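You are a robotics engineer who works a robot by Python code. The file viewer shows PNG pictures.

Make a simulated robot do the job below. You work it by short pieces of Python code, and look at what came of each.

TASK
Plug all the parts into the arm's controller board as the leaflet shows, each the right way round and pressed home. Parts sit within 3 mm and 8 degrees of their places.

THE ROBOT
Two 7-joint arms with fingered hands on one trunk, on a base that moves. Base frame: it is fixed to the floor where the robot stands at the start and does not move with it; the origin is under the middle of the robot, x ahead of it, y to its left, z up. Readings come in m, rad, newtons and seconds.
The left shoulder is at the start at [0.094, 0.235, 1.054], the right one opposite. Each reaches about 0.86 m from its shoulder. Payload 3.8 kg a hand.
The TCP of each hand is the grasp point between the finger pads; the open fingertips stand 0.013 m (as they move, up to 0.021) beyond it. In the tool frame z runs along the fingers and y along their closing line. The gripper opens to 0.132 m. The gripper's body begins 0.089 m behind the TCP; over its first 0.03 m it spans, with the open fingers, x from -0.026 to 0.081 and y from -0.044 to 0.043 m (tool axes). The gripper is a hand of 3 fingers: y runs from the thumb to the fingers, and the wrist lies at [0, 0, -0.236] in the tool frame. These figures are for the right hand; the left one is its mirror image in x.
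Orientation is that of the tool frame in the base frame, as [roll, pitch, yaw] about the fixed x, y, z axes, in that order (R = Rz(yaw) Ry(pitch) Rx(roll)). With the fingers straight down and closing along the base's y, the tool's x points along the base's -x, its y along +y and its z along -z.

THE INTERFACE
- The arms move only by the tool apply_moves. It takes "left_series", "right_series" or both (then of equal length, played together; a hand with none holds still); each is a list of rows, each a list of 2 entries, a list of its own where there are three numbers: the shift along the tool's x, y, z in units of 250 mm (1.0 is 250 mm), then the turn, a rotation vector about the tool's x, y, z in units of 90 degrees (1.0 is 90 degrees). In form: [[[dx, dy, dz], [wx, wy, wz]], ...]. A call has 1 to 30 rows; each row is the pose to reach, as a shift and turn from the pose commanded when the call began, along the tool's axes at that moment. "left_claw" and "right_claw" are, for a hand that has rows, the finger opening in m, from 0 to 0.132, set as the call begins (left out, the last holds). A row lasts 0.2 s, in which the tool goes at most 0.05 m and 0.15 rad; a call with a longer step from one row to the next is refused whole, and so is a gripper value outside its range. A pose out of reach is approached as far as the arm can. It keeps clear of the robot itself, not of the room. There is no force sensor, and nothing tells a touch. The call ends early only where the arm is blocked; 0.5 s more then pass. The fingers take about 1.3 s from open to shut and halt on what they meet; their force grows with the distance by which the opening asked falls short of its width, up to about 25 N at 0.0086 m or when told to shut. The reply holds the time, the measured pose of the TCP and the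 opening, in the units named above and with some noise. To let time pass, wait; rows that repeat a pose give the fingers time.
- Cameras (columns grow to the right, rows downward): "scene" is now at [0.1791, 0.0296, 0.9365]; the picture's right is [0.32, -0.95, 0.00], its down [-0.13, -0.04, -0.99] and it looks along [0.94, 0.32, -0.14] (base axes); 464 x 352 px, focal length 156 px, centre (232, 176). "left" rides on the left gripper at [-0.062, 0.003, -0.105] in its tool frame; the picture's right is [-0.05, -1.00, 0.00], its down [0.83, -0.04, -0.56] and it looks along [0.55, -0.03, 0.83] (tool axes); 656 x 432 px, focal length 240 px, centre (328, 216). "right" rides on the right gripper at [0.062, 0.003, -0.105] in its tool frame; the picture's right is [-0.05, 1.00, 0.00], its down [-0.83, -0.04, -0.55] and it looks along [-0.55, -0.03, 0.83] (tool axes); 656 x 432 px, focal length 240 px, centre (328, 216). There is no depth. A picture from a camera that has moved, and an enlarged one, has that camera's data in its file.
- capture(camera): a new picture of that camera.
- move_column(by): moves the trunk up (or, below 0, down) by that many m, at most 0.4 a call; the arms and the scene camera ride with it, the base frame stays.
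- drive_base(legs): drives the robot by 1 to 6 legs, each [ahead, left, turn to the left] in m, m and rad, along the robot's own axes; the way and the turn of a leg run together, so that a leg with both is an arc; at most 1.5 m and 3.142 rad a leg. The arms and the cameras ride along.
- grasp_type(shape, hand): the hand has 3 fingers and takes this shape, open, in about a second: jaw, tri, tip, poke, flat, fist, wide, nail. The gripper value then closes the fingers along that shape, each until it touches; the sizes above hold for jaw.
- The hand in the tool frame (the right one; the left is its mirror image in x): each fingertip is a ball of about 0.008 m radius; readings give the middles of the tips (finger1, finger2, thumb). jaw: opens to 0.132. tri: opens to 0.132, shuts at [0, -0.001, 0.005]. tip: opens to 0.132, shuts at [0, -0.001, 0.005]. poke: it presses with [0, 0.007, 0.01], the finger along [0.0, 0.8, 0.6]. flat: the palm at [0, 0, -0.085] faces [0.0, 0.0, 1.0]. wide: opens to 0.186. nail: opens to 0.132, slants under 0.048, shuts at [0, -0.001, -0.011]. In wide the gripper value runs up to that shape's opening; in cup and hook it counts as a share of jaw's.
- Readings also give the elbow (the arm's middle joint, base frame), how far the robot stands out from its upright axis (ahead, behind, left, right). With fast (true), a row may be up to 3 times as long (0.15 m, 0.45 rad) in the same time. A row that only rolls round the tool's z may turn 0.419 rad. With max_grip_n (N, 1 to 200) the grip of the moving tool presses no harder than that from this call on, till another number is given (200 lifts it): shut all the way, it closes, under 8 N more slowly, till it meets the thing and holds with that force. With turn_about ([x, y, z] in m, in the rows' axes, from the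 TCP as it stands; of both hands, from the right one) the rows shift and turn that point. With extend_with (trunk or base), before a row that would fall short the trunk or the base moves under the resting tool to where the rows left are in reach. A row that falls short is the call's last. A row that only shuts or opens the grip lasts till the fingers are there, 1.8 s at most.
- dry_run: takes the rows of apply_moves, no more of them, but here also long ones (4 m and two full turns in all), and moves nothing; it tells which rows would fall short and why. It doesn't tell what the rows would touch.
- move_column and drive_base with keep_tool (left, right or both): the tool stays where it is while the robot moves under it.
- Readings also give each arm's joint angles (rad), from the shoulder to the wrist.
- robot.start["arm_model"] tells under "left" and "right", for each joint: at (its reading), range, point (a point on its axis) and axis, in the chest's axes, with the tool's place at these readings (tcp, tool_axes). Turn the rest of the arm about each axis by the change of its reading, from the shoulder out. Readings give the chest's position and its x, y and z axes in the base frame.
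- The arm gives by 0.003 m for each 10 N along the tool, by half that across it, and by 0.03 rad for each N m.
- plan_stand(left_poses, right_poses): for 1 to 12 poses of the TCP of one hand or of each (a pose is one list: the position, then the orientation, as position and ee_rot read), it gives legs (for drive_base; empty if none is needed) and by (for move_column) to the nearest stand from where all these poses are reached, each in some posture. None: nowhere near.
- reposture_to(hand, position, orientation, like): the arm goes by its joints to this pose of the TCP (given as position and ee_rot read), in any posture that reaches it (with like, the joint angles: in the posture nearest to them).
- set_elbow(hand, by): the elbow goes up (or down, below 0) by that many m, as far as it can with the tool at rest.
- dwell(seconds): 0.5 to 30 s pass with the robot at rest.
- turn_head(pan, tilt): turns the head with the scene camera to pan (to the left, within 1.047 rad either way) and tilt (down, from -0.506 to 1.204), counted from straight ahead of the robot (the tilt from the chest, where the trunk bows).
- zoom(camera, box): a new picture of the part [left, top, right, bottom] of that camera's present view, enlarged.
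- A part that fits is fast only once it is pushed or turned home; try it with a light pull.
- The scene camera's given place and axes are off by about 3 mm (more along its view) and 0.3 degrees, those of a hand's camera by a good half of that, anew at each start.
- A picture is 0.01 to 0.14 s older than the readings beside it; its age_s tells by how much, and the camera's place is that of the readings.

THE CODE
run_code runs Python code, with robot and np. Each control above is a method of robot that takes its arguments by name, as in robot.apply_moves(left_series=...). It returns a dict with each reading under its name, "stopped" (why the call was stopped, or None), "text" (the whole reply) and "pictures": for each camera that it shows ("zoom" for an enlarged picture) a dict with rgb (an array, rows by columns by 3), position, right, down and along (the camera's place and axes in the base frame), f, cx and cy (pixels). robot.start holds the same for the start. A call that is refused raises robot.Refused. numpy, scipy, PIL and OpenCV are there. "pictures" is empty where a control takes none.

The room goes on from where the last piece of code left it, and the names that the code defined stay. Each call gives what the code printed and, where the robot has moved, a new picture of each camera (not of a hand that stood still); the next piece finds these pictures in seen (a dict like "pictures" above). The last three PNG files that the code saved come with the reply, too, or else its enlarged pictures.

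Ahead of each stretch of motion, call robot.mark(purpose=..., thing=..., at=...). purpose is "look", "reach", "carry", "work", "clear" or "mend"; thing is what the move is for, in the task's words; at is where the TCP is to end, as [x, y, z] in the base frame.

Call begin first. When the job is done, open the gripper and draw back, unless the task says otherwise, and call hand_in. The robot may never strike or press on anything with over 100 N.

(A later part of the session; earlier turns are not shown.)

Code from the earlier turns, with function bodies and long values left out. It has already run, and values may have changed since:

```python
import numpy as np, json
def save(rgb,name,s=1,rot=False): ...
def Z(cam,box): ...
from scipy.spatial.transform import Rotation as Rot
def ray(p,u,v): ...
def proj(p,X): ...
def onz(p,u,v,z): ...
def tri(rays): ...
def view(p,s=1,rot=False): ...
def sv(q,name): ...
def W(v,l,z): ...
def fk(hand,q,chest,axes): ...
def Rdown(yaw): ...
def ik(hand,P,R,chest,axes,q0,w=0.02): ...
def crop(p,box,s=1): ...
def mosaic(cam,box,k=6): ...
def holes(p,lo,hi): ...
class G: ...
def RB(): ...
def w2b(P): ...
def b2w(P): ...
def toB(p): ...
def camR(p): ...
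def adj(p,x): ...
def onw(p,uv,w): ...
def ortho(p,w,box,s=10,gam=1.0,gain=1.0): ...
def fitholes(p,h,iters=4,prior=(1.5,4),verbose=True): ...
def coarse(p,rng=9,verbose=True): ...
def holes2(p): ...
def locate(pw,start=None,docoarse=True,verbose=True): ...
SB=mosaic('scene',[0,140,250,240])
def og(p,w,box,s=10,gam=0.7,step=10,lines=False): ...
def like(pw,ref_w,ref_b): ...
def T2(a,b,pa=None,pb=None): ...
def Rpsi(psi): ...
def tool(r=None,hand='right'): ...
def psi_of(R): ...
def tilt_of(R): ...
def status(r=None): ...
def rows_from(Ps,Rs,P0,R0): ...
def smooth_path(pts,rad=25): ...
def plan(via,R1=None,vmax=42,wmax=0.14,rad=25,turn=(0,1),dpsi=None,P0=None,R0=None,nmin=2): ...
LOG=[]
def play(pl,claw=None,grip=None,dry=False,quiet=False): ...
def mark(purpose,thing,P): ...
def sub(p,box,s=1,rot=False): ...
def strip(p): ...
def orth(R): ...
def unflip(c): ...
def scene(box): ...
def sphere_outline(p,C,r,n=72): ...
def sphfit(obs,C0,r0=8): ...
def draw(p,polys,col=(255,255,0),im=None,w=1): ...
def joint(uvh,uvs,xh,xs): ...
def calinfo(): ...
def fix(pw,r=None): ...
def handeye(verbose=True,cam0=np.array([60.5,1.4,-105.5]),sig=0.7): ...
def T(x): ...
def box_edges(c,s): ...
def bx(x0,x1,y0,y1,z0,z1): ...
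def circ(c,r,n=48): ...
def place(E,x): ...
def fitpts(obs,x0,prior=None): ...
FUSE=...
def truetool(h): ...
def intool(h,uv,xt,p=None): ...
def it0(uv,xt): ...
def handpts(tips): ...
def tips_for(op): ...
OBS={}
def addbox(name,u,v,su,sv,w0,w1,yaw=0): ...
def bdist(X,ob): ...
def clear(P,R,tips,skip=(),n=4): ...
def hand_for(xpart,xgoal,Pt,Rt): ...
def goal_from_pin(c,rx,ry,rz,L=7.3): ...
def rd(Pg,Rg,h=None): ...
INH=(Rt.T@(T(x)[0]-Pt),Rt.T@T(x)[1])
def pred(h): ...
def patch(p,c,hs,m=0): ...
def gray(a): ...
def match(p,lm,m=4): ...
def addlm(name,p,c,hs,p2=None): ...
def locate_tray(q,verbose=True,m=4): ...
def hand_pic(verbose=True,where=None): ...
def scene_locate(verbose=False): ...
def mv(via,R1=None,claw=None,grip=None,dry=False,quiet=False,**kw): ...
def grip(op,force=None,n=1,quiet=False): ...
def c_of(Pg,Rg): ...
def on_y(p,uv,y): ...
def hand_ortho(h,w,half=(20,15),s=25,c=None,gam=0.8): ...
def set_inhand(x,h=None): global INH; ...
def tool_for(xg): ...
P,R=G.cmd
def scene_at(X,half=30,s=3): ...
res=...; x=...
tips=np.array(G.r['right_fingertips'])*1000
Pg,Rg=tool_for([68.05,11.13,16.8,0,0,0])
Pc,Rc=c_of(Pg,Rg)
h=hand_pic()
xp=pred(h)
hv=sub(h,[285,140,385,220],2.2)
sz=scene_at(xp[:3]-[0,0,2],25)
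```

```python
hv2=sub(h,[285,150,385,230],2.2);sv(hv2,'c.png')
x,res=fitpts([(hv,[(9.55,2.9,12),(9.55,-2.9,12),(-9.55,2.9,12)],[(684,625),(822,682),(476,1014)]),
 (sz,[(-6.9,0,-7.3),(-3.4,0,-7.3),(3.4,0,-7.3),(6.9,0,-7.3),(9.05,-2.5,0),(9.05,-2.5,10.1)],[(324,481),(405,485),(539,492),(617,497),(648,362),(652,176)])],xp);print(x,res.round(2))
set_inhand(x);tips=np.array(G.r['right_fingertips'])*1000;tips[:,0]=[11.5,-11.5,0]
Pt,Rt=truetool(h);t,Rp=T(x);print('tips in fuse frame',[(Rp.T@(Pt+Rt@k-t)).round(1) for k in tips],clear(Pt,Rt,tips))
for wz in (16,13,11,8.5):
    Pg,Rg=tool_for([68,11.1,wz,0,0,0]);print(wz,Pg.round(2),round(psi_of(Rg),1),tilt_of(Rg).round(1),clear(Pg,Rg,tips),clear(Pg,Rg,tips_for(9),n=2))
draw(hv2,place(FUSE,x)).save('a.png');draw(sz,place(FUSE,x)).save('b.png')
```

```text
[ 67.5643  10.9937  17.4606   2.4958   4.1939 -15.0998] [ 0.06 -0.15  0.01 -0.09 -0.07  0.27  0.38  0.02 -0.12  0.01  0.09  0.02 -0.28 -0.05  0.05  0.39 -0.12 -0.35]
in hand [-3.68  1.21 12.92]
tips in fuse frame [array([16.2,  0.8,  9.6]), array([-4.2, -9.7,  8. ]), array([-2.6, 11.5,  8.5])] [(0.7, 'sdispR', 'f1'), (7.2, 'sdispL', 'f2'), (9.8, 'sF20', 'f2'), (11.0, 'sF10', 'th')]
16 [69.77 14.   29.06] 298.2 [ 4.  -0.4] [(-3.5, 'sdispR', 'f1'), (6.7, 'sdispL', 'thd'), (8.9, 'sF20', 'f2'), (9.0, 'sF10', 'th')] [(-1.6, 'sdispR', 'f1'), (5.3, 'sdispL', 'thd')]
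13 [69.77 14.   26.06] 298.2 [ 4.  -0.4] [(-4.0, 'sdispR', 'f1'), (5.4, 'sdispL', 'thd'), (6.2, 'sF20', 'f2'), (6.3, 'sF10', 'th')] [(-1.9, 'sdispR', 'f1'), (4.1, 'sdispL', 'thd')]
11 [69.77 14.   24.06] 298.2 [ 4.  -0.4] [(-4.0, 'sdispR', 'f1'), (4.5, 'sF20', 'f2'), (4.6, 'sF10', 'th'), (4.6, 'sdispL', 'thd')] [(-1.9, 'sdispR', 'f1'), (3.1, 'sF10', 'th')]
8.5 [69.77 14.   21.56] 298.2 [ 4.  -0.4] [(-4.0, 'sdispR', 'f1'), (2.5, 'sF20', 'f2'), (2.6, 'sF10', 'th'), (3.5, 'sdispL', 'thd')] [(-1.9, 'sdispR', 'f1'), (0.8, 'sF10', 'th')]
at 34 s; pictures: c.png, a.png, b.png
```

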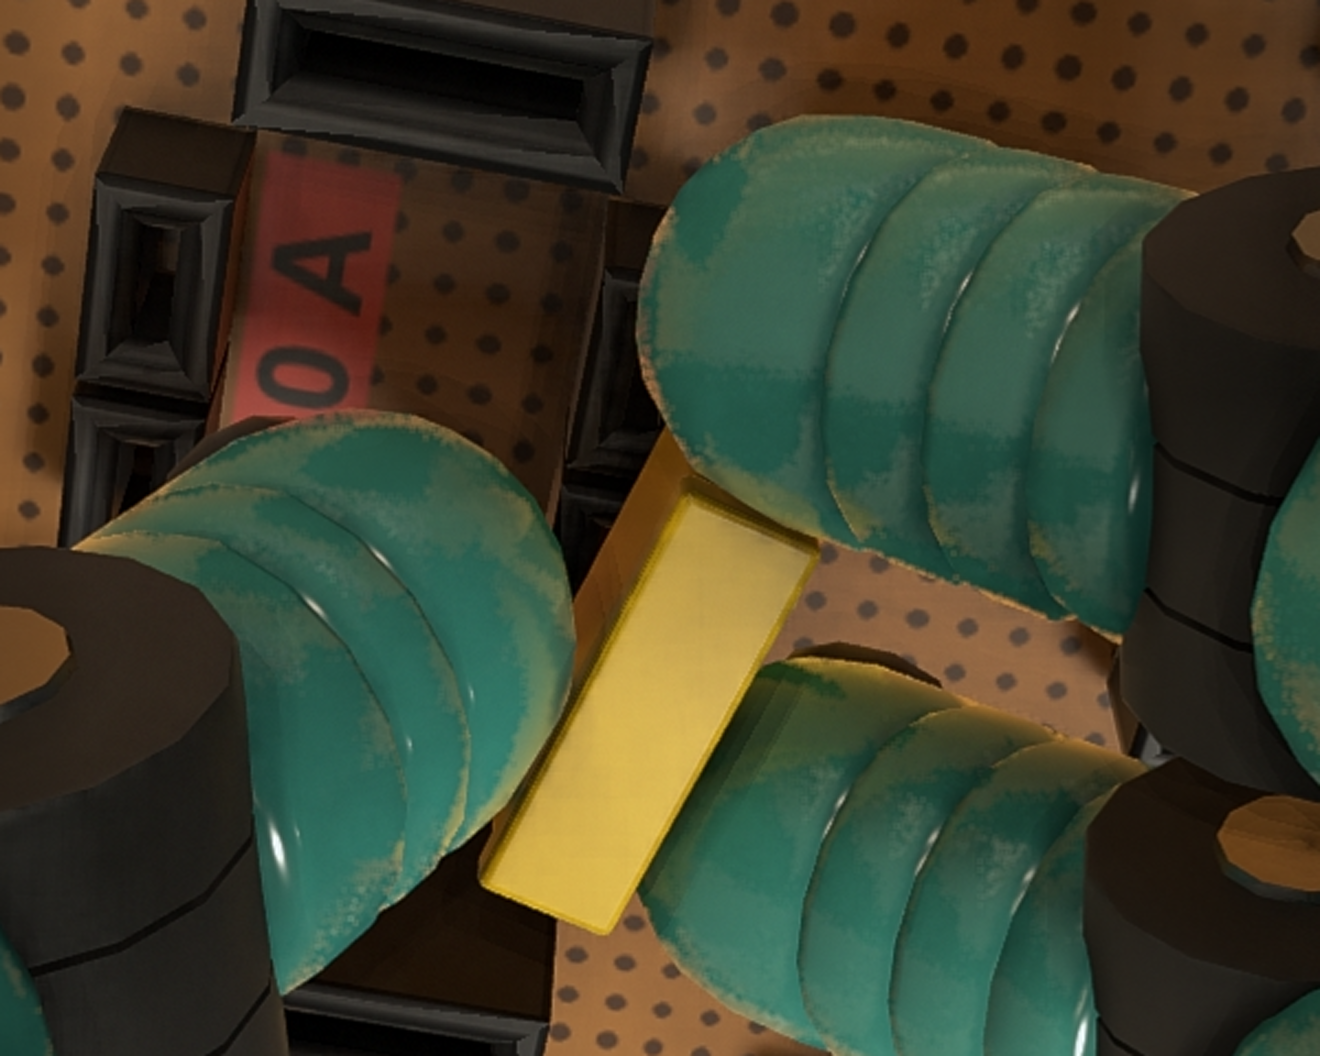

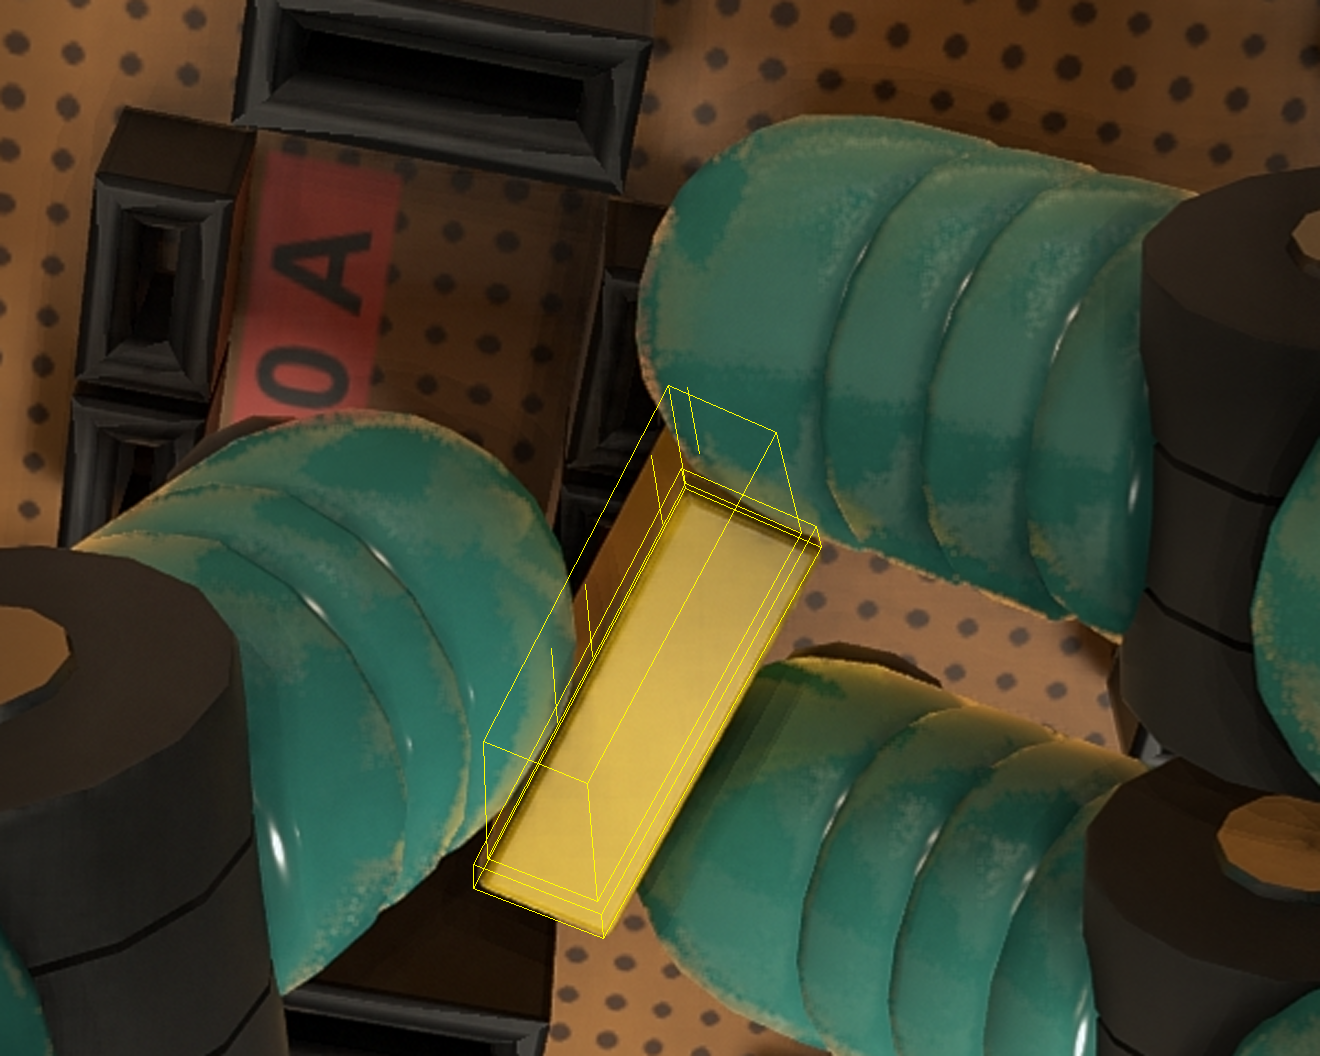

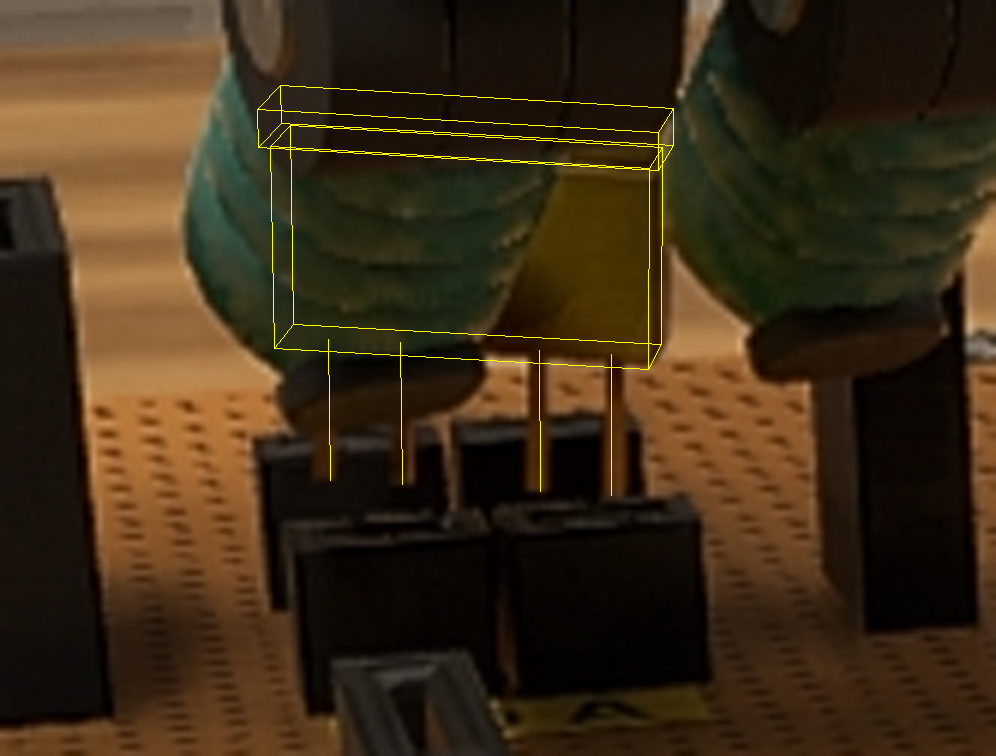

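```python
FUSE=bx(-9.55,9.55,-2.9,2.9,10.1,12)+bx(-9.05,9.05,-2.5,2.5,0,10.1)+[np.array([[x_,0,0],[x_,0,-7.3]]) for x_ in(-7.1,-3.3,3.3,7.1)]
tips=np.array([[11.5,8.8,4.8],[-11.5,8.3,4.8],[0,-9.8,4]])
for depth in (0,2,3,4,5):
    for (rx,ry,rz) in [(0,0,-5),(6,-4,-5),(8,-6,-6),(8,-8,-6),(10,-8,-6),(12,-6,-4),(12,-10,-6)]:
        g=goal_from_pin((67.9,11.1,8.5-depth),rx,ry,rz);Pg,Rg=tool_for(g);print(depth,(rx,ry,rz),clear(Pg,Rg,tips,n=2),round(psi_of(Rg),1),tilt_of(Rg).round(0))
```

```text
0 (0, 0, -5) [(-2.4, 'sdispR', 'f1'), (7.8, 'sdispL', 'thd')] 293.2 [ 4. -1.]
0 (6, -4, -5) [(-0.1, 'sdispR', 'f1'), (6.7, 'sdispL', 'thd')] 293.4 [8. 5.]
0 (8, -6, -6) [(1.0, 'sdispR', 'f1'), (6.2, 'sdispL', 'thd')] 292.6 [11.  6.]
0 (8, -8, -6) [(1.5, 'sdispR', 'f1'), (5.4, 'sdispL', 'thd')] 292.7 [13.  6.]
0 (10, -8, -6) [(1.9, 'sdispR', 'f1'), (5.4, 'sdispL', 'thd')] 293.0 [13.  8.]
0 (12, -6, -4) [(1.5, 'sdispR', 'f1'), (5.9, 'sdispL', 'thd')] 295.2 [11. 11.]
0 (12, -10, -6) [(2.8, 'sdispR', 'f1'), (4.7, 'sdispL', 'thd')] 293.4 [15. 10.]
2 (0, 0, -5) [(-2.7, 'sdispR', 'f1'), (6.7, 'sF20', 'f2')] 293.2 [ 4. -1.]
2 (6, -4, -5) [(-0.5, 'sdispR', 'f1'), (5.8, 'sdispL', 'thd')] 293.4 [8. 5.]
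2 (8, -6, -6) [(0.5, 'sdispR', 'f1'), (5.2, 'sdispL', 'thd')] 292.6 [11.  6.]
2 (8, -8, -6) [(1.0, 'sdispR', 'f1'), (4.4, 'sdispL', 'thd')] 292.7 [13.  6.]
2 (10, -8, -6) [(1.4, 'sdispR', 'f1'), (4.5, 'sdispL', 'thd')] 293.0 [13.  8.]
2 (12, -6, -4) [(1.0, 'sdispR', 'f1'), (5.0, 'sdispL', 'thd')] 295.2 [11. 11.]
2 (12, -10, -6) [(2.3, 'sdispR', 'f1'), (3.7, 'sdispL', 'thd')] 293.4 [15. 10.]
3 (0, 0, -5) [(-2.7, 'sdispR', 'f1'), (5.8, 'sF20', 'f2')] 293.2 [ 4. -1.]
3 (6, -4, -5) [(-0.6, 'sdispR', 'f1'), (5.4, 'sF20', 'f2')] 293.4 [8. 5.]
3 (8, -6, -6) [(0.5, 'sdispR', 'f1'), (4.8, 'sdispL', 'thd')] 292.6 [11.  6.]
3 (8, -8, -6) [(0.8, 'sdispR', 'f1'), (3.9, 'sdispL', 'thd')] 292.7 [13.  6.]
3 (10, -8, -6) [(1.3, 'sdispR', 'f1'), (4.0, 'sdispL', 'thd')] 293.0 [13.  8.]
3 (12, -6, -4) [(1.0, 'sdispR', 'f1'), (4.6, 'sdispL', 'thd')] 295.2 [11. 11.]
3 (12, -10, -6) [(2.2, 'sdispR', 'f1'), (3.2, 'sdispL', 'thd')] 293.4 [15. 10.]
4 (0, 0, -5) [(-2.7, 'sdispR', 'f1'), (5.0, 'sF20', 'f2')] 293.2 [ 4. -1.]
4 (6, -4, -5) [(-0.6, 'sdispR', 'f1'), (4.6, 'sF20', 'f2')] 293.4 [8. 5.]
4 (8, -6, -6) [(0.5, 'sdispR', 'f1'), (4.3, 'sdispL', 'thd')] 292.6 [11.  6.]
4 (8, -8, -6) [(0.8, 'sdispR', 'f1'), (3.4, 'sdispL', 'thd')] 292.7 [13.  6.]
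4 (10, -8, -6) [(1.3, 'sdispR', 'f1'), (3.5, 'sdispL', 'thd')] 293.0 [13.  8.]
4 (12, -6, -4) [(1.0, 'sdispR', 'f1'), (4.2, 'sdispL', 'thd')] 295.2 [11. 11.]
4 (12, -10, -6) [(2.1, 'sdispR', 'f1'), (2.7, 'sdispL', 'thd')] 293.4 [15. 10.]
5 (0, 0, -5) [(-2.7, 'sdispR', 'f1'), (4.1, 'sF20', 'f2')] 293.2 [ 4. -1.]
5 (6, -4, -5) [(-0.6, 'sdispR', 'f1'), (3.9, 'sF20', 'f2')] 293.4 [8. 5.]
5 (8, -6, -6) [(0.5, 'sdispR', 'f1'), (3.7, 'sF20', 'f2')] 292.6 [11.  6.]
5 (8, -8, -6) [(0.8, 'sdispR', 'f1'), (3.0, 'sdispL', 'thd')] 292.7 [13.  6.]
5 (10, -8, -6) [(1.3, 'sdispR', 'f1'), (3.0, 'sdispL', 'thd')] 293.0 [13.  8.]
5 (12, -6, -4) [(1.0, 'sdispR', 'f1'), (3.7, 'sdispL', 'thd')] 295.2 [11. 11.]
5 (12, -10, -6) [(2.1, 'sdispL', 'thd'), (2.1, 'sdispR', 'f1')] 293.4 [15. 10.]
at 34 s; pictures: none, as the robot has not moved
```

```python
def mv_about(local,Pg,Rg,n,claw=None,grip=None):
    "straight line for a point that rides with the tool"
    P0,R0=G.cmd;a=P0+R0@local;b=Pg+Rg@local;rv=Rot.from_matrix(R0.T@Rg).as_rotvec();Ps=[];Rs=[]
    for t in np.arange(1,n+1)/n:
        e=t*t*(3-2*t);R=R0@Rot.from_rotvec(rv*e).as_matrix();Ps.append(a+(b-a)*e-R@local);Rs.append(R)
    r=play((np.array(Ps),Rs,P0,R0),claw=claw,grip=grip);G.cmd=(Pg,Rg);LOG[-1]['cmd']=G.cmd;return r
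def pinc(L=7.3): return INH[0]+INH[1]@np.array([0,0,-L])
def pins_of(x,pts): t,R=T(x);return (np.array(pts,float)@R.T+t).round(2)
FP=[(a,0,-7.3) for a in(-7.1,-3.3,3.3,7.1)]
g=goal_from_pin((67.9,11.1,9.2),8,-6,-6);Pg,Rg=tool_for(g);Pc,Rc=c_of(Pg,Rg)
mark('carry','yellow fuse',Pg);mv_about(pinc(),Pc,Rc,4)
def look(E,half=25,dz=-2,box=(285,145,385,225)):
    global h,hv,sz,xp
    h=hand_pic();xp=pred(h);print('pred',xp.round(2),'tips',(np.array(G.r['right_fingertips'])*1000).round(1).tolist())
    hv=sub(h,box,1200/(box[2]-box[0])/6);draw(hv,place(E,xp)).save('a.png')
    scene_locate();sz=scene_at(xp[:3]+[0,0,dz],half);draw(sz,place(E,xp)).save('b.png')
look(FUSE);print(pins_of(xp,FP))
```

```text
t 35.0 P [67.58 12.66 29.72] psi 292.50 tilt [10.61  6.5 ] open 4.1 stopped None q [ 2.12  0.8  -1.31  1.9   1.6  -1.75 -1.97]
board fix nh 2522 dpos [ 0.33 -0.79  0.49] drot [1.6 1.5 2.3]
true tool [67.76 11.97 30.25] psi 292.63 tilt [10.51  6.61] true-cmd [-0.49 -0.15  2.08]
pred [67.26 11.   16.8   8.11 -5.88 -6.01] tips [[12.2, 8.5, 4.5], [-11.8, 9.1, 5.5], [-0.6, -9.8, 4.2]]
[[61.08 12.68  8.89]
 [64.84 12.29  9.28]
 [71.37 11.6   9.95]
 [75.13 11.2  10.34]]
at 35 s; pictures: scene, right, a.png, b.png
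```

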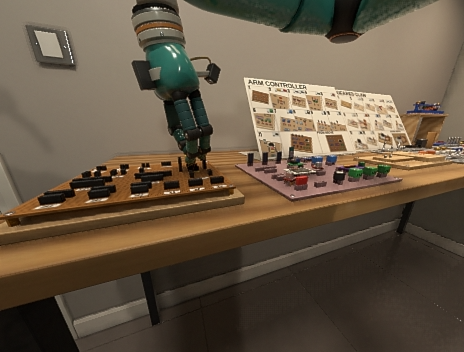

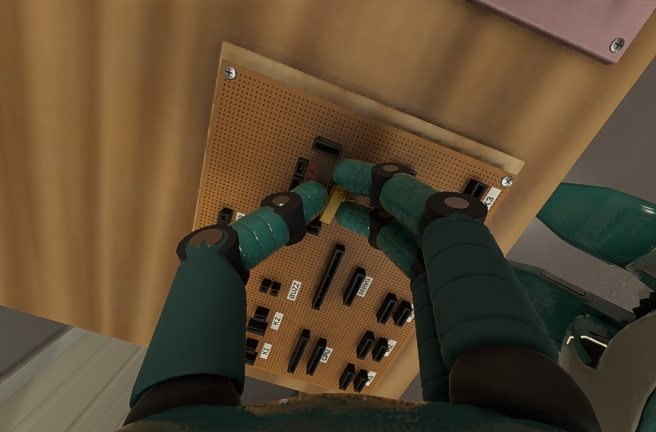

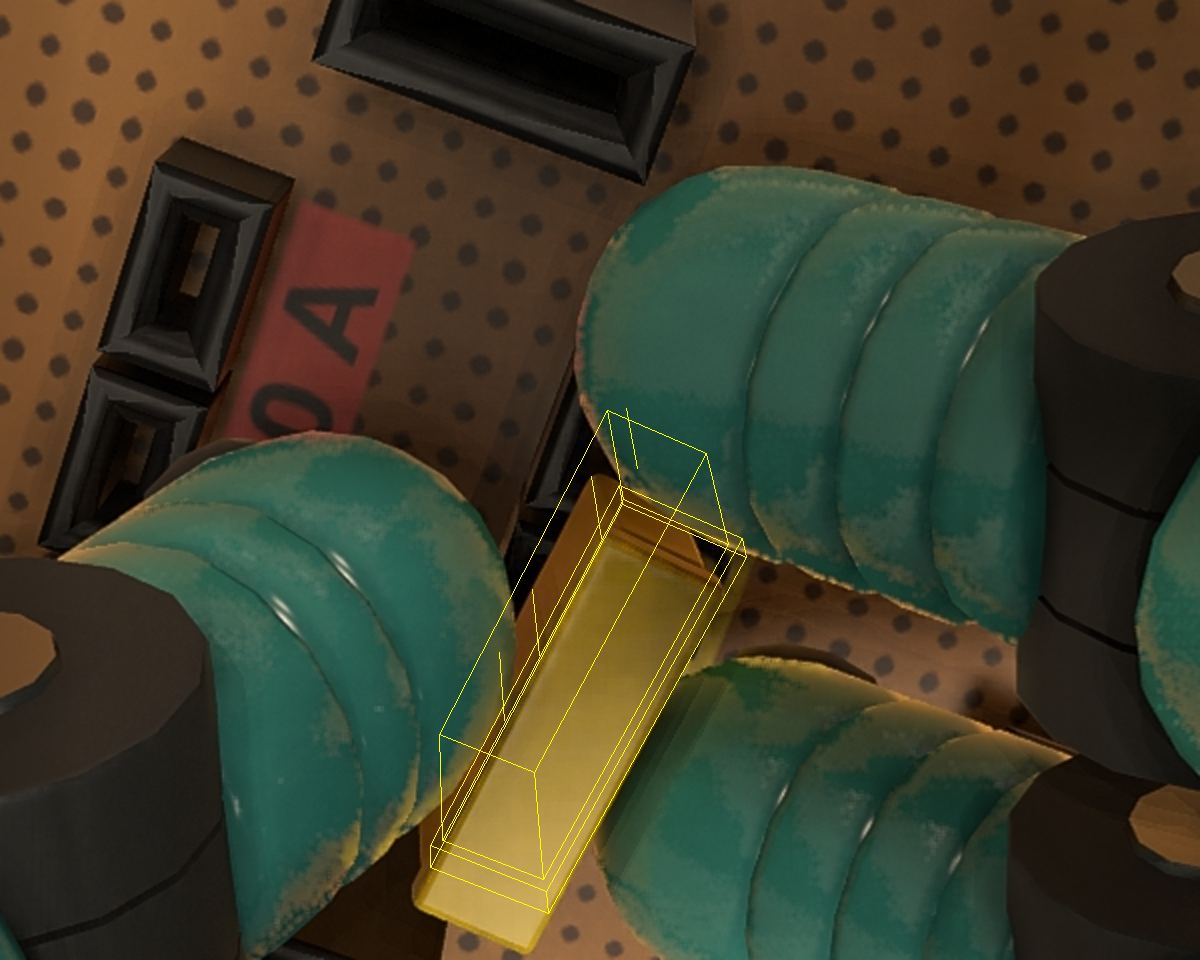

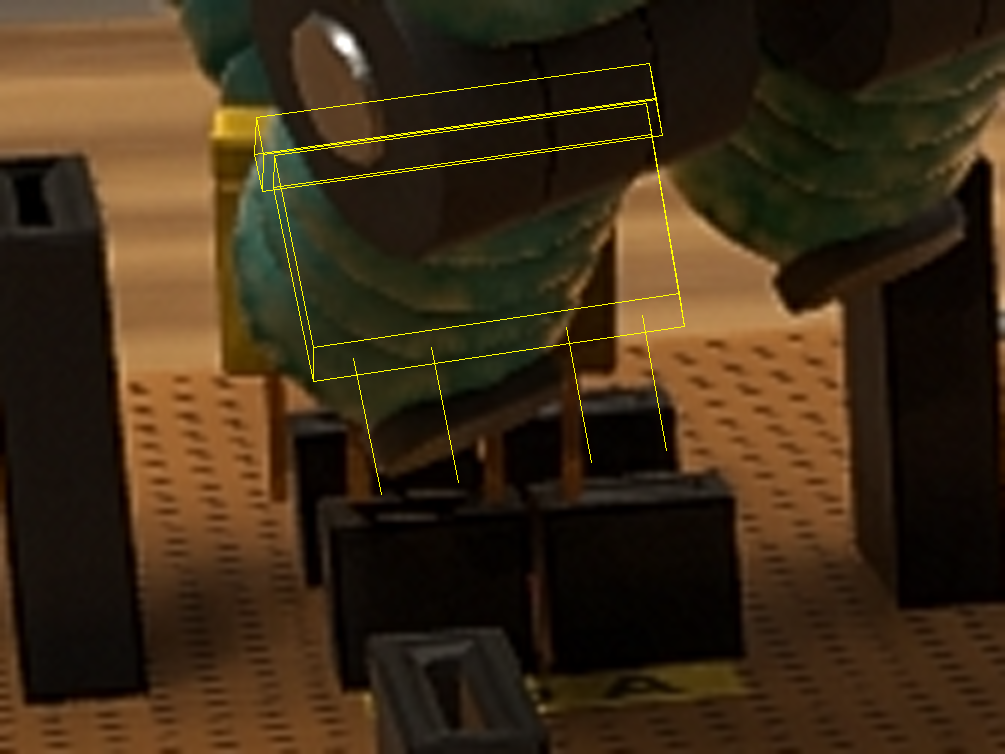

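```python
x,res=fitpts([(hv,[(9.55,2.9,12),(9.55,-2.9,12),(-9.55,2.9,12),(-9.55,-2.9,12),(9.05,2.5,0)],[(600,545),(724,597),(410,903),(530,954),(593,474)]),
 (sz,[(-7.1,0,-7.3),(-3.3,0,-7.3),(3.3,0,-7.3),(7.1,0,-7.3),(9.05,-2.5,0),(-9.05,-2.5,0),(-9.55,2.9,12)],[(279,501),(362,502),(495,502),(573,502),(616,371),(226,375),(212,108)])],xp);print(x,res.round(2));print(pins_of(x,FP))
set_inhand(x)
Pt,Rt=truetool(h);t,Rp=T(x);print('tips in fuse frame',[(Rp.T@(Pt+Rt@k-t)).round(1) for k in tips],clear(Pt,Rt,tips))
draw(hv,place(FUSE,x)).save('a.png');draw(sz,place(FUSE,x)+bx(58.2,77.8,8.2,14,0,8.5)).save('b.png');sv(scene_at((66,11,10),12),'c.png')
```

```text
[63.4196 10.5426 16.016   4.0949  2.1768 -6.6335] [ 0.22 -0.49  0.08 -0.23 -0.08  0.3  -0.22  0.35 -0.06  0.22  0.12  0.13 -0.09  0.01  0.08 -0.1   0.07 -0.16 -0.29  0.07  0.21  0.07  0.01  0.09]
[[56.16 11.91  9.01]
 [59.93 11.47  8.87]
 [66.48 10.71  8.61]
 [70.25 10.27  8.47]]
in hand [-7.5   0.18 12.93]
tips in fuse frame [array([18.6,  1.2, 12.3]), array([-1.1, -9.6,  7.5]), array([-0.4, 11.7,  9.9])] [(0.8, 'sdispR', 'f1'), (6.9, 'sdispL', 'thd'), (8.1, 'sF20', 'f2'), (11.4, 'sF10', 'th')]
at 35 s; pictures: a.png, b.png, c.png
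```

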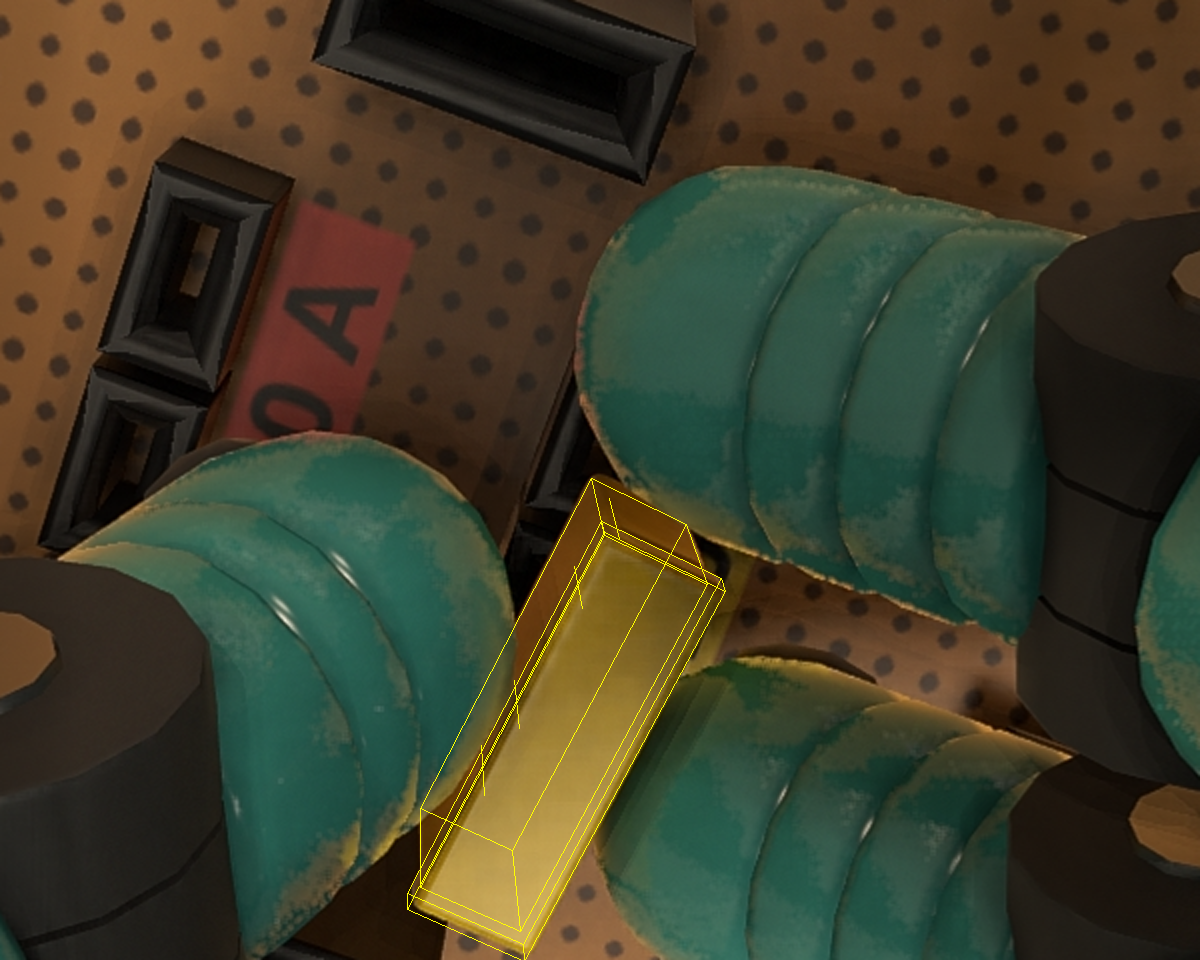

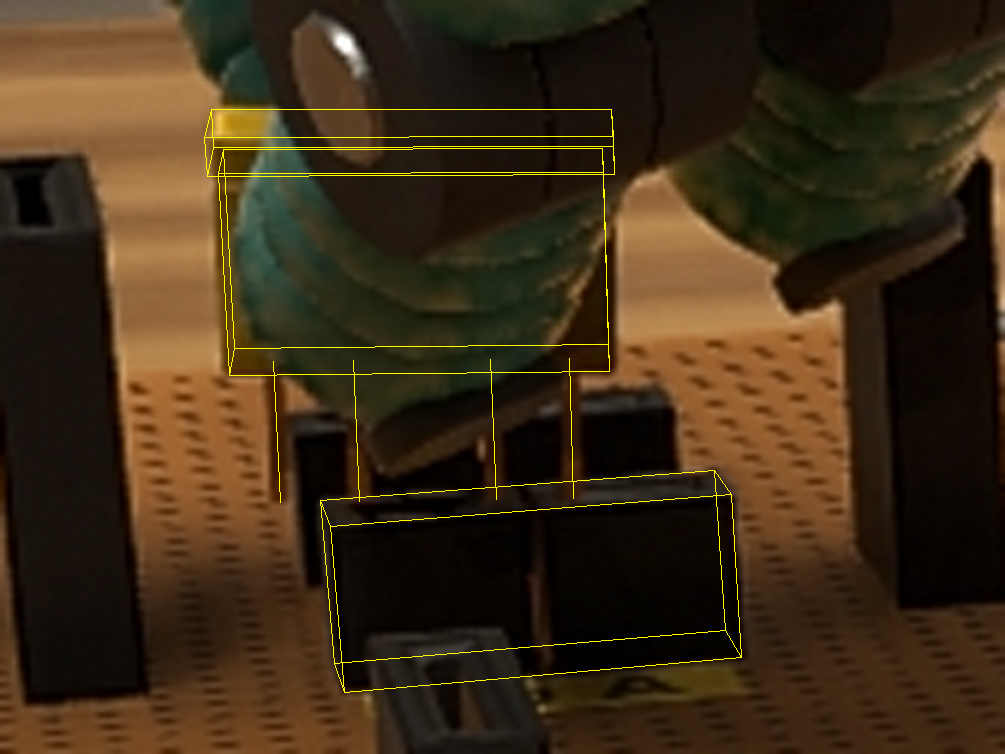

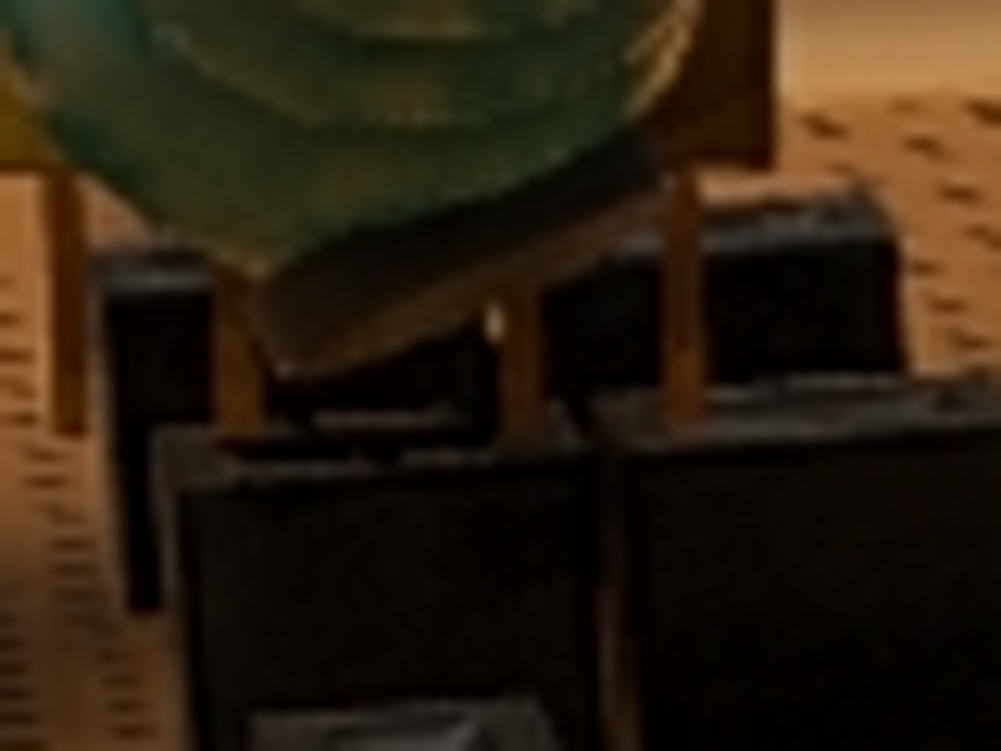

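```python
def tips_op(op):
    yd=op+np.interp(op,[0,10,25],[14.5,15,16.6]);return np.array([[11.5,yd/2-0.7,4.8],[-11.5,yd/2-0.7,4.8],[0,-yd/2-0.7,3.9]])
def pinch_pose(xpart,pt,alpha,op,finger=1,side=1,beta=0):
    """tool pose for a pinch of thumb and one finger (0: finger1, 1: finger2) at part point pt;
    side=+1: thumb on the part's +y side; alpha: how far the spare finger is raised (deg)"""
    tp=tips_op(op);f,th,sp=tp[finger],tp[2],tp[1-finger]
    a=(th-f)/np.linalg.norm(th-f);c=(f+a*8+th-a*8.8)/2
    b=(sp-c)-((sp-c)@a)*a;b/=np.linalg.norm(b);A=np.c_[a,b,np.cross(a,b)]
    a2=np.array([0,side,0.]);sx=np.sign(sp[0])*side;al=np.radians(alpha)
    b2=np.array([sx*np.cos(al),0,np.sin(al)]);B2=np.c_[a2,b2,np.cross(a2,b2)]
    Rl=Rot.from_euler('x',beta,degrees=True).as_matrix()@B2@A.T;t,Rp=T(xpart);R=Rp@Rl
    return t+Rp@np.array(pt)-R@c,R,c
print('now',Pt,psi_of(Rt),tilt_of(Rt))
for alpha in (15,20,25,30):
  for px in (-2,-4):
    P1,R1,c=pinch_pose(x,(px,0,8.5),alpha,3)
    xg=[68,11.1,11,0,0,0];P2,R2,_=pinch_pose(xg,(px,0,8.5),alpha,3)
    addbox('fuse',63.4,10.2,19.1,5.8,16,28,-6.6);hp=handpts(tips_op(3))[0];df=bdist(P1+R1@hp[0],OBS['fuse'])-8;del OBS['fuse']
    print(alpha,px,round(psi_of(R1),1),tilt_of(R1).round(0),'spare-fuse %.1f'%df,'here',clear(P1,R1,tips_op(7),n=2),'in',clear(P2,R2,tips_op(2),n=2),'open',clear(P2,R2,tips_op(8),n=2))
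```

```text
now [67.7622 11.9743 30.2503] 292.6307485866877 [10.5068  6.6148]
15 -2 294.7 [14. -0.] spare-fuse -0.4 here [(2.4, 'sdispR', 'f1'), (3.2, 'sdispL', 'thd')] in [(-5.0, 'sdispR', 'f1'), (1.9, 'sdispL', 'thd')] open [(-4.1, 'sdispR', 'f1'), (0.6, 'sdispL', 'thd')]
15 -4 294.7 [14. -0.] spare-fuse -2.3 here [(1.6, 'sdispL', 'thd'), (3.5, 'sdispR', 'f1')] in [(-3.1, 'sdispR', 'f1'), (0.4, 'sdispL', 'thd')] open [(-3.1, 'sdispR', 'f1'), (-0.9, 'sdispL', 'thd')]
20 -2 293.8 [19. -1.] spare-fuse -0.4 here [(2.7, 'sdispL', 'thd'), (3.8, 'sdispR', 'f1')] in [(-3.8, 'sdispR', 'f1'), (0.6, 'sdispL', 'thd')] open [(-3.0, 'sdispR', 'f1'), (-0.6, 'sdispL', 'thd')]
20 -4 293.8 [19. -1.] spare-fuse -2.2 here [(1.2, 'sdispL', 'thd'), (4.8, 'sdispR', 'f1')] in [(-2.1, 'sdispR', 'f1'), (-0.7, 'sdispL', 'thd')] open [(-2.1, 'sdispL', 'thd'), (-2.0, 'sdispR', 'f1')]
25 -2 292.7 [24. -2.] spare-fuse -0.2 here [(2.0, 'sdispL', 'thd'), (5.2, 'sdispR', 'f1')] in [(-2.4, 'sdispR', 'f1'), (-0.7, 'sdispL', 'thd')] open [(-2.0, 'sdispL', 'thd'), (-1.6, 'sdispR', 'f1')]
25 -4 292.7 [24. -2.] spare-fuse -1.8 here [(0.6, 'sdispL', 'thd'), (6.3, 'sdispR', 'f1')] in [(-2.0, 'sdispL', 'thd'), (-0.8, 'sdispR', 'f1')] open [(-3.3, 'sdispL', 'thd'), (-0.6, 'sdispR', 'f1')]
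30 -2 291.4 [28. -2.] spare-fuse 0.1 here [(1.2, 'sdispL', 'thd'), (6.8, 'sdispR', 'f1')] in [(-2.1, 'sdispL', 'thd'), (-0.8, 'sdispR', 'f1')] open [(-3.4, 'sdispL', 'thd'), (0.0, 'sdispR', 'f1')]
30 -4 291.4 [28. -2.] spare-fuse -1.1 here [(-0.0, 'sdispL', 'thd'), (7.8, 'sdispR', 'f1')] in [(-3.3, 'sdispL', 'thd'), (0.6, 'sdispR', 'f1')] open [(-4.4, 'sdispL', 'thd'), (1.0, 'sdispR', 'f1')]
at 35 s; pictures: none, as the robot has not moved
```

```python
xf=x.copy();t,Rp=T(xf)
def fdist(X,xpart=None):
    t,Rp=T(xf if xpart is None else xpart);d=Rp.T@(X-t)
    return min(bdist(d,(np.array([0,0,11.05]),np.array([9.55,2.9,0.95]),0)),bdist(d,(np.array([0,0,5.05]),np.array([9.05,2.5,5.05]),0)))
rad=np.array([8,8,8.8])
print('now',[round(fdist(Pt+Rt@k)-r_,2) for k,r_ in zip(tips,rad)])
tp=tips_op(9.5);print(tp)
Rf=Rpsi(276.3);rv=Rot.from_matrix(Rt.T@Rf).as_rotvec()
th0=Rp.T@(Pt+Rt@tips[2]-t);f20=Rp.T@(Pt+Rt@tips[1]-t)
path=[]
for e,xt in zip([0.0,0.08,0.22,0.4,0.58,0.75,0.9,1.0],[-0.4,-0.2,0.2,0.8,1.2,1.1,0.5,0.0]):
    R=Rt@Rot.from_rotvec(rv*e).as_matrix()
    zc=(1-e)*(th0[2]+f20[2])/2+e*9.2
    def mk(y):
        thp=np.array([xt,y,0.]);rel=Rp.T@R@(tp[1]-tp[2]);thp[2]=zc-rel[2]/2;return t+Rp@thp-R@tp[2]
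    ys=np.linspace(11,18,141);gap=[min(fdist(mk(y)+R@tp[1]),fdist(mk(y)+R@tp[0]))-8 for y in ys]
    y=ys[np.argmin(np.abs(np.array(gap)-0.3))];P=mk(y);path.append((P,R))
    print(e,P.round(2),round(psi_of(R),1),'gaps',[round(fdist(P+R@k)-r_,2) for k,r_ in zip(tp,rad)],clear(P,R,tp,n=2))
```

```text
now [np.float64(1.1), np.float64(-0.94), np.float64(0.05)]
[[ 11.5     11.5375   4.8   ]
 [-11.5     11.5375   4.8   ]
 [  0.     -12.9375   3.9   ]]
0.0 [69.46 13.37 30.25] 292.6 gaps [np.float64(3.97), np.float64(0.31), np.float64(4.35)] [(0.5, 'sdispR', 'f1'), (7.5, 'sdispL', 'thd')]
0.08 [69.44 13.33 30.22] 291.3 gaps [np.float64(3.82), np.float64(0.28), np.float64(4.41)] [(0.8, 'sdispR', 'f1'), (7.7, 'sdispL', 'thd')]
0.22 [69.44 13.18 30.15] 289.0 gaps [np.float64(3.58), np.float64(0.29), np.float64(4.41)] [(1.4, 'sdispR', 'f1'), (8.2, 'sdispL', 'thd')]
0.4 [69.51 12.91 30.05] 286.0 gaps [np.float64(3.31), np.float64(0.32), np.float64(4.32)] [(2.4, 'sdispR', 'f1'), (8.8, 'sdispL', 'thd')]
0.58 [69.37 12.64 29.96] 283.1 gaps [np.float64(2.78), np.float64(0.32), np.float64(4.17)] [(3.4, 'sdispR', 'f1'), (8.9, 'sdispL', 'f2')]
0.75 [68.75 12.41 29.88] 280.3 gaps [np.float64(1.84), np.float64(0.32), np.float64(3.99)] [(4.6, 'sdispR', 'f1'), (7.9, 'sdispL', 'f2')]
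0.9 [67.7  12.26 29.82] 277.9 gaps [np.float64(0.6), np.float64(0.29), np.float64(3.8)] [(5.9, 'sdispR', 'f1'), (6.6, 'sdispL', 'f2')]
1.0 [66.77 11.03 29.71] 276.3 gaps [np.float64(0.3), np.float64(1.4), np.float64(2.52)] [(6.6, 'sdispL', 'f2'), (7.9, 'sdispR', 'f1')]
at 35 s; pictures: none, as the robot has not moved
```

```python
Rf=Rpsi(263.4);rv=Rot.from_matrix(Rt.T@Rf).as_rotvec();path=[]
for e,xt in zip([0.0,0.1,0.25,0.42,0.6,0.76,0.9,1.0],[-0.4,-0.3,0.0,0.5,0.9,0.8,0.4,0.0]):
    R=Rt@Rot.from_rotvec(rv*e).as_matrix()
    zc=(1-e)*(th0[2]+f20[2])/2+e*9.0
    def mk(y):
        thp=np.array([xt,y,0.]);rel=Rp.T@R@(tp[1]-tp[2]);thp[2]=zc-rel[2]/2;return t+Rp@thp-R@tp[2]
    ys=np.linspace(11,18,141);gap=[min(fdist(mk(y)+R@tp[1]),fdist(mk(y)+R@tp[0])-0.5*(1-e))-8 for y in ys]
    y=ys[np.argmin(np.abs(np.array(gap)+0.6))];P=mk(y);path.append((P,R))
    print(e,P.round(2),round(psi_of(R),1),'gaps',[round(float(fdist(P+R@k)-r_),2) for k,r_ in zip(tp,rad)],clear(P,R,tp,n=2))
```

```text
0.0 [69.57 14.26 30.32] 292.6 gaps [3.97, -0.59, 5.25] [(-0.2, 'sdispR', 'f1'), (7.6, 'sdispL', 'thd')]
0.1 [69.12 14.17 30.27] 289.7 gaps [3.26, -0.59, 5.35] [(0.6, 'sdispR', 'f1'), (7.9, 'sdispL', 'thd')]
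0.25 [68.55 13.88 30.19] 285.3 gaps [2.24, -0.58, 5.31] [(2.1, 'sdispR', 'f1'), (8.2, 'sdispL', 'f2')]
0.42 [68.04 13.42 30.07] 280.3 gaps [1.11, -0.6, 5.06] [(4.0, 'sdispR', 'f1'), (6.7, 'sdispL', 'f2')]
0.6 [67.32 12.81 29.95] 275.0 gaps [-0.02, -0.61, 4.57] [(5.2, 'sdispL', 'f2'), (6.3, 'sdispR', 'f1')]
0.76 [66.14 11.61 29.8 ] 270.4 gaps [-0.46, -0.03, 3.34] [(4.2, 'sdispL', 'f2'), (9.3, 'sdispR', 'f1')]
0.9 [64.86 11.15 29.72] 266.3 gaps [-0.54, -0.14, 2.76] [(3.0, 'sdispL', 'f2'), (9.7, 'sF10', 'th')]
1.0 [63.89 11.29 29.71] 263.4 gaps [-0.59, -0.49, 2.77] [(1.9, 'sdispL', 'f2'), (9.6, 'sF10', 'th')]
at 35 s; pictures: none, as the robot has not moved
```

```python
off0=Pt-G.cmd[0];off1=np.array([-0.9,-0.7,1.6]);dR=Rt.T@G.cmd[1]
es=[0.1,0.25,0.42,0.6,0.76,0.9,1.0]
Ps=np.array([P-(off0*(1-e)+off1*e) for (P,R),e in zip(path[1:],es)]);Rs=[R@dR for P,R in path[1:]]
mark('mend','yellow fuse',path[-1][0])
play((Ps,Rs,G.cmd[0],G.cmd[1]),claw=9.5,grip=200);G.cmd=(Ps[-1],Rs[-1])
h=hand_pic();print(G.r['right_fingertips'])
hv=sub(h,(285,145,385,225),2);draw(hv,place(FUSE,xf)).save('a.png');scene_locate();sz=scene_at((66,11,14),25);draw(sz,place(FUSE,xf)).save('b.png')
```

```text
t 36.9 P [64.51 12.84 28.62] psi 263.13 tilt [ 0.03 -0.21] open 10.4 stopped None q [ 2.06  0.9  -1.24  1.88  1.71 -1.63 -1.57]
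board fix nh 2730 dpos [ 0.53 -1.33  1.05] drot [ 1.3 -1.6  0.9]
true tool [65.2  11.59 29.58] psi 263.18 tilt [ 0.13 -0.14] true-cmd [ 0.41 -0.4   1.47]
[[0.0124, 0.0125, 0.0045], [-0.0119, 0.012, 0.0054], [-0.0004, -0.0137, 0.0035]]
scene moved [-1.25 -0.57  0.65] 1600
at 37 s; pictures: scene, right, a.png, b.png
```

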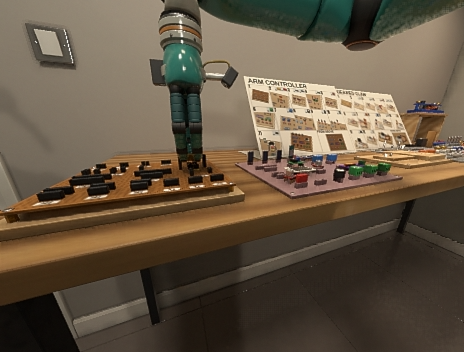

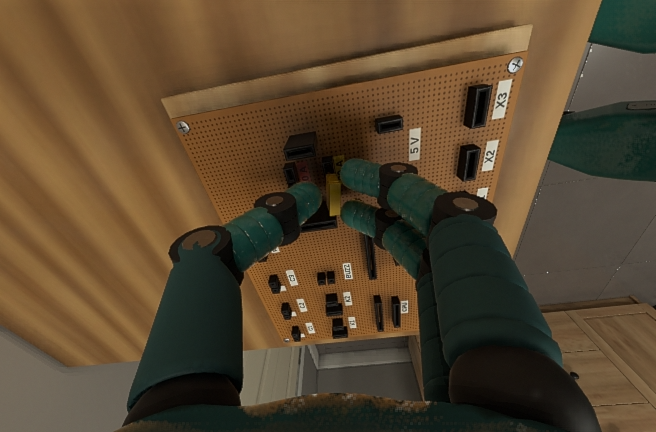

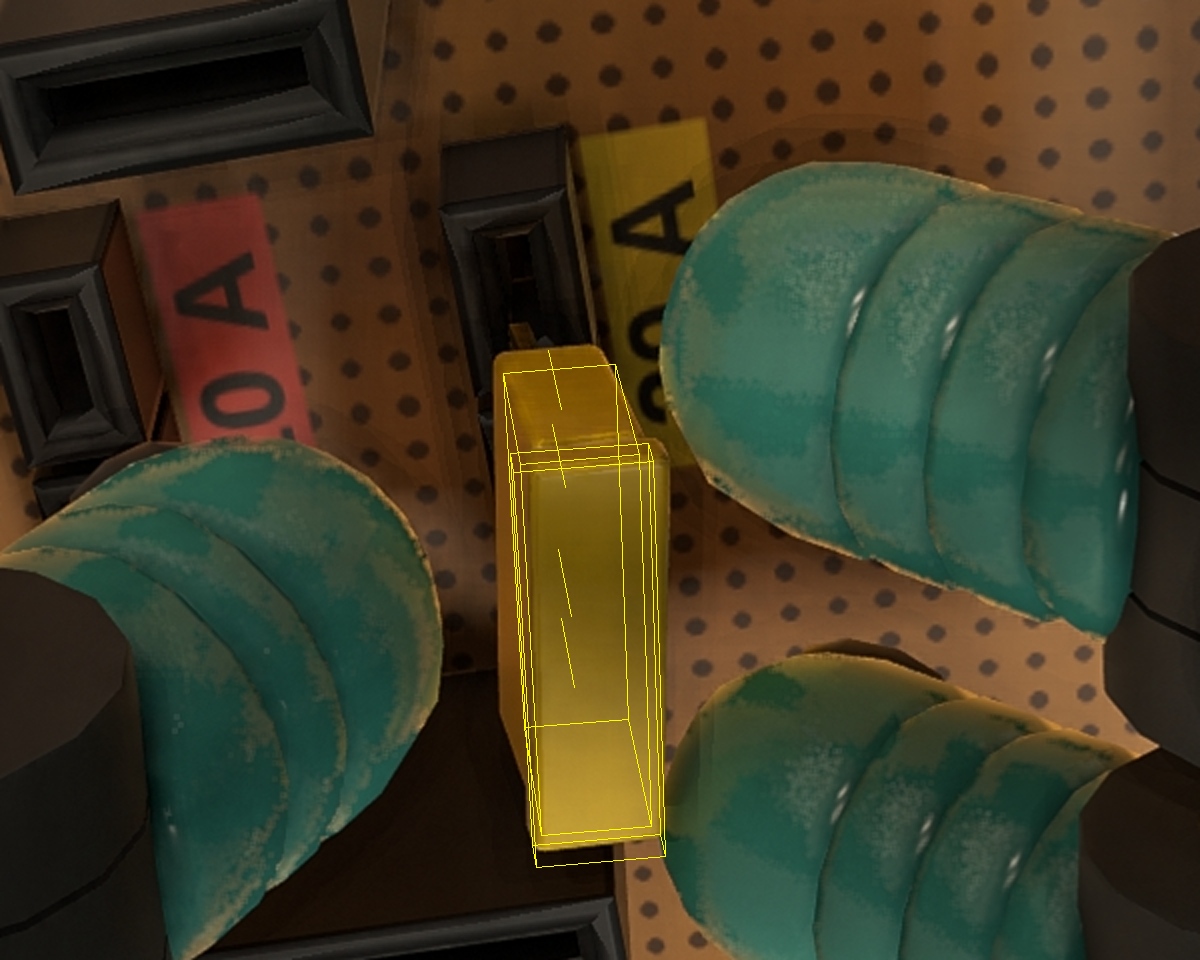

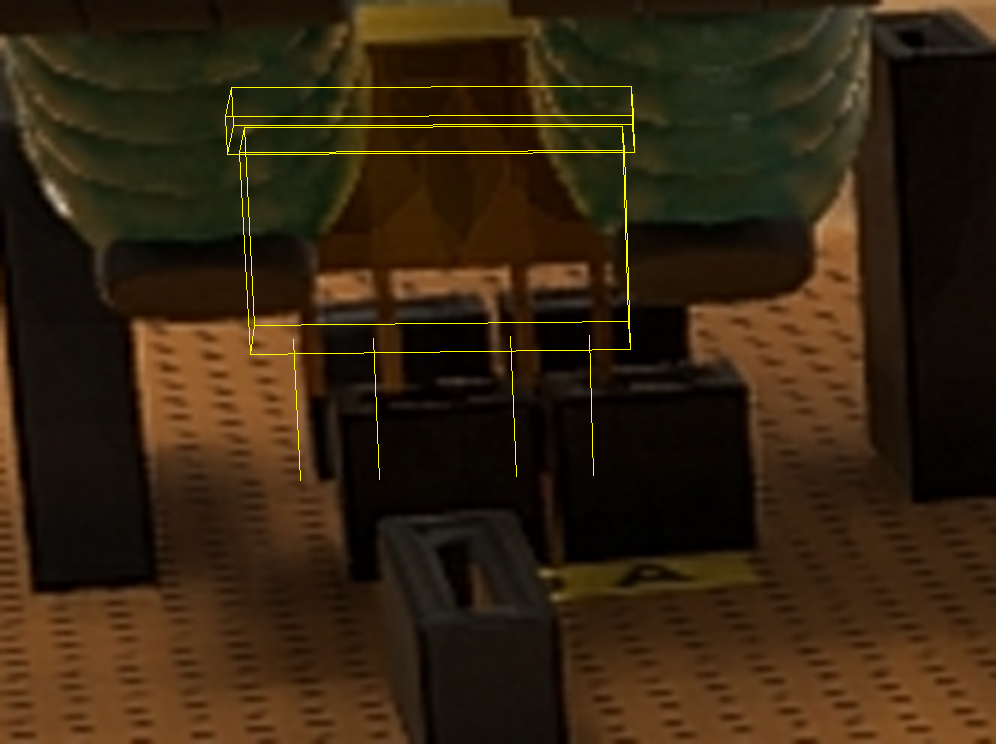

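```python
G.sw0=strip(SB)
def scene_locate(verbose=False):
    SBn=mosaic('scene',[0,150,250,240]);q=dict(SBn)
    dR=RB().T@orth(camR(SBn))@orth(camR(G.sw0)).T@RB()
    q['position']=G.sb0['position']+RB().T@(SBn['position']-G.sw0['position'])*1000;q['right'],q['down'],q['along']=(dR@camR(G.sb0)).T
    p=locate(SBn,start=q,docoarse=True,verbose=verbose);G.sw,G.sb=strip(SBn),strip(p);G.sfull=p
    d=p['position']-q['position']
    if np.linalg.norm(d)>1.5 or verbose: print('scene fix differs',d.round(2),p.get('nh'),'start',(q['position']-G.sb0['position']).round(2))
    return p
p=scene_locate(True);print(G.r['chest position'])
sz=scene_at((66,11,14),25);draw(sz,bx(58.25,77.85,8.2,14,0,8.5)+bx(87.15,92.95,14.9,29.4,0,23.5)).save('b.png')
```

```text
labels 6 res mm 0.03 [ 0.07 -0.08 -0.07 -0.11  0.05  0.09]
holes 1623 of 1754 rms px 0.23 adj [-0.02  0.03 -0.02  0.15 -0.09 -0.1 ]
scene fix differs [ 0.04 -0.05 -0.09] 1754 start [-0.13 -0.43 -4.3 ]
[0.2777, 0.4816, 1.0448]
at 37 s; pictures: b.png
```

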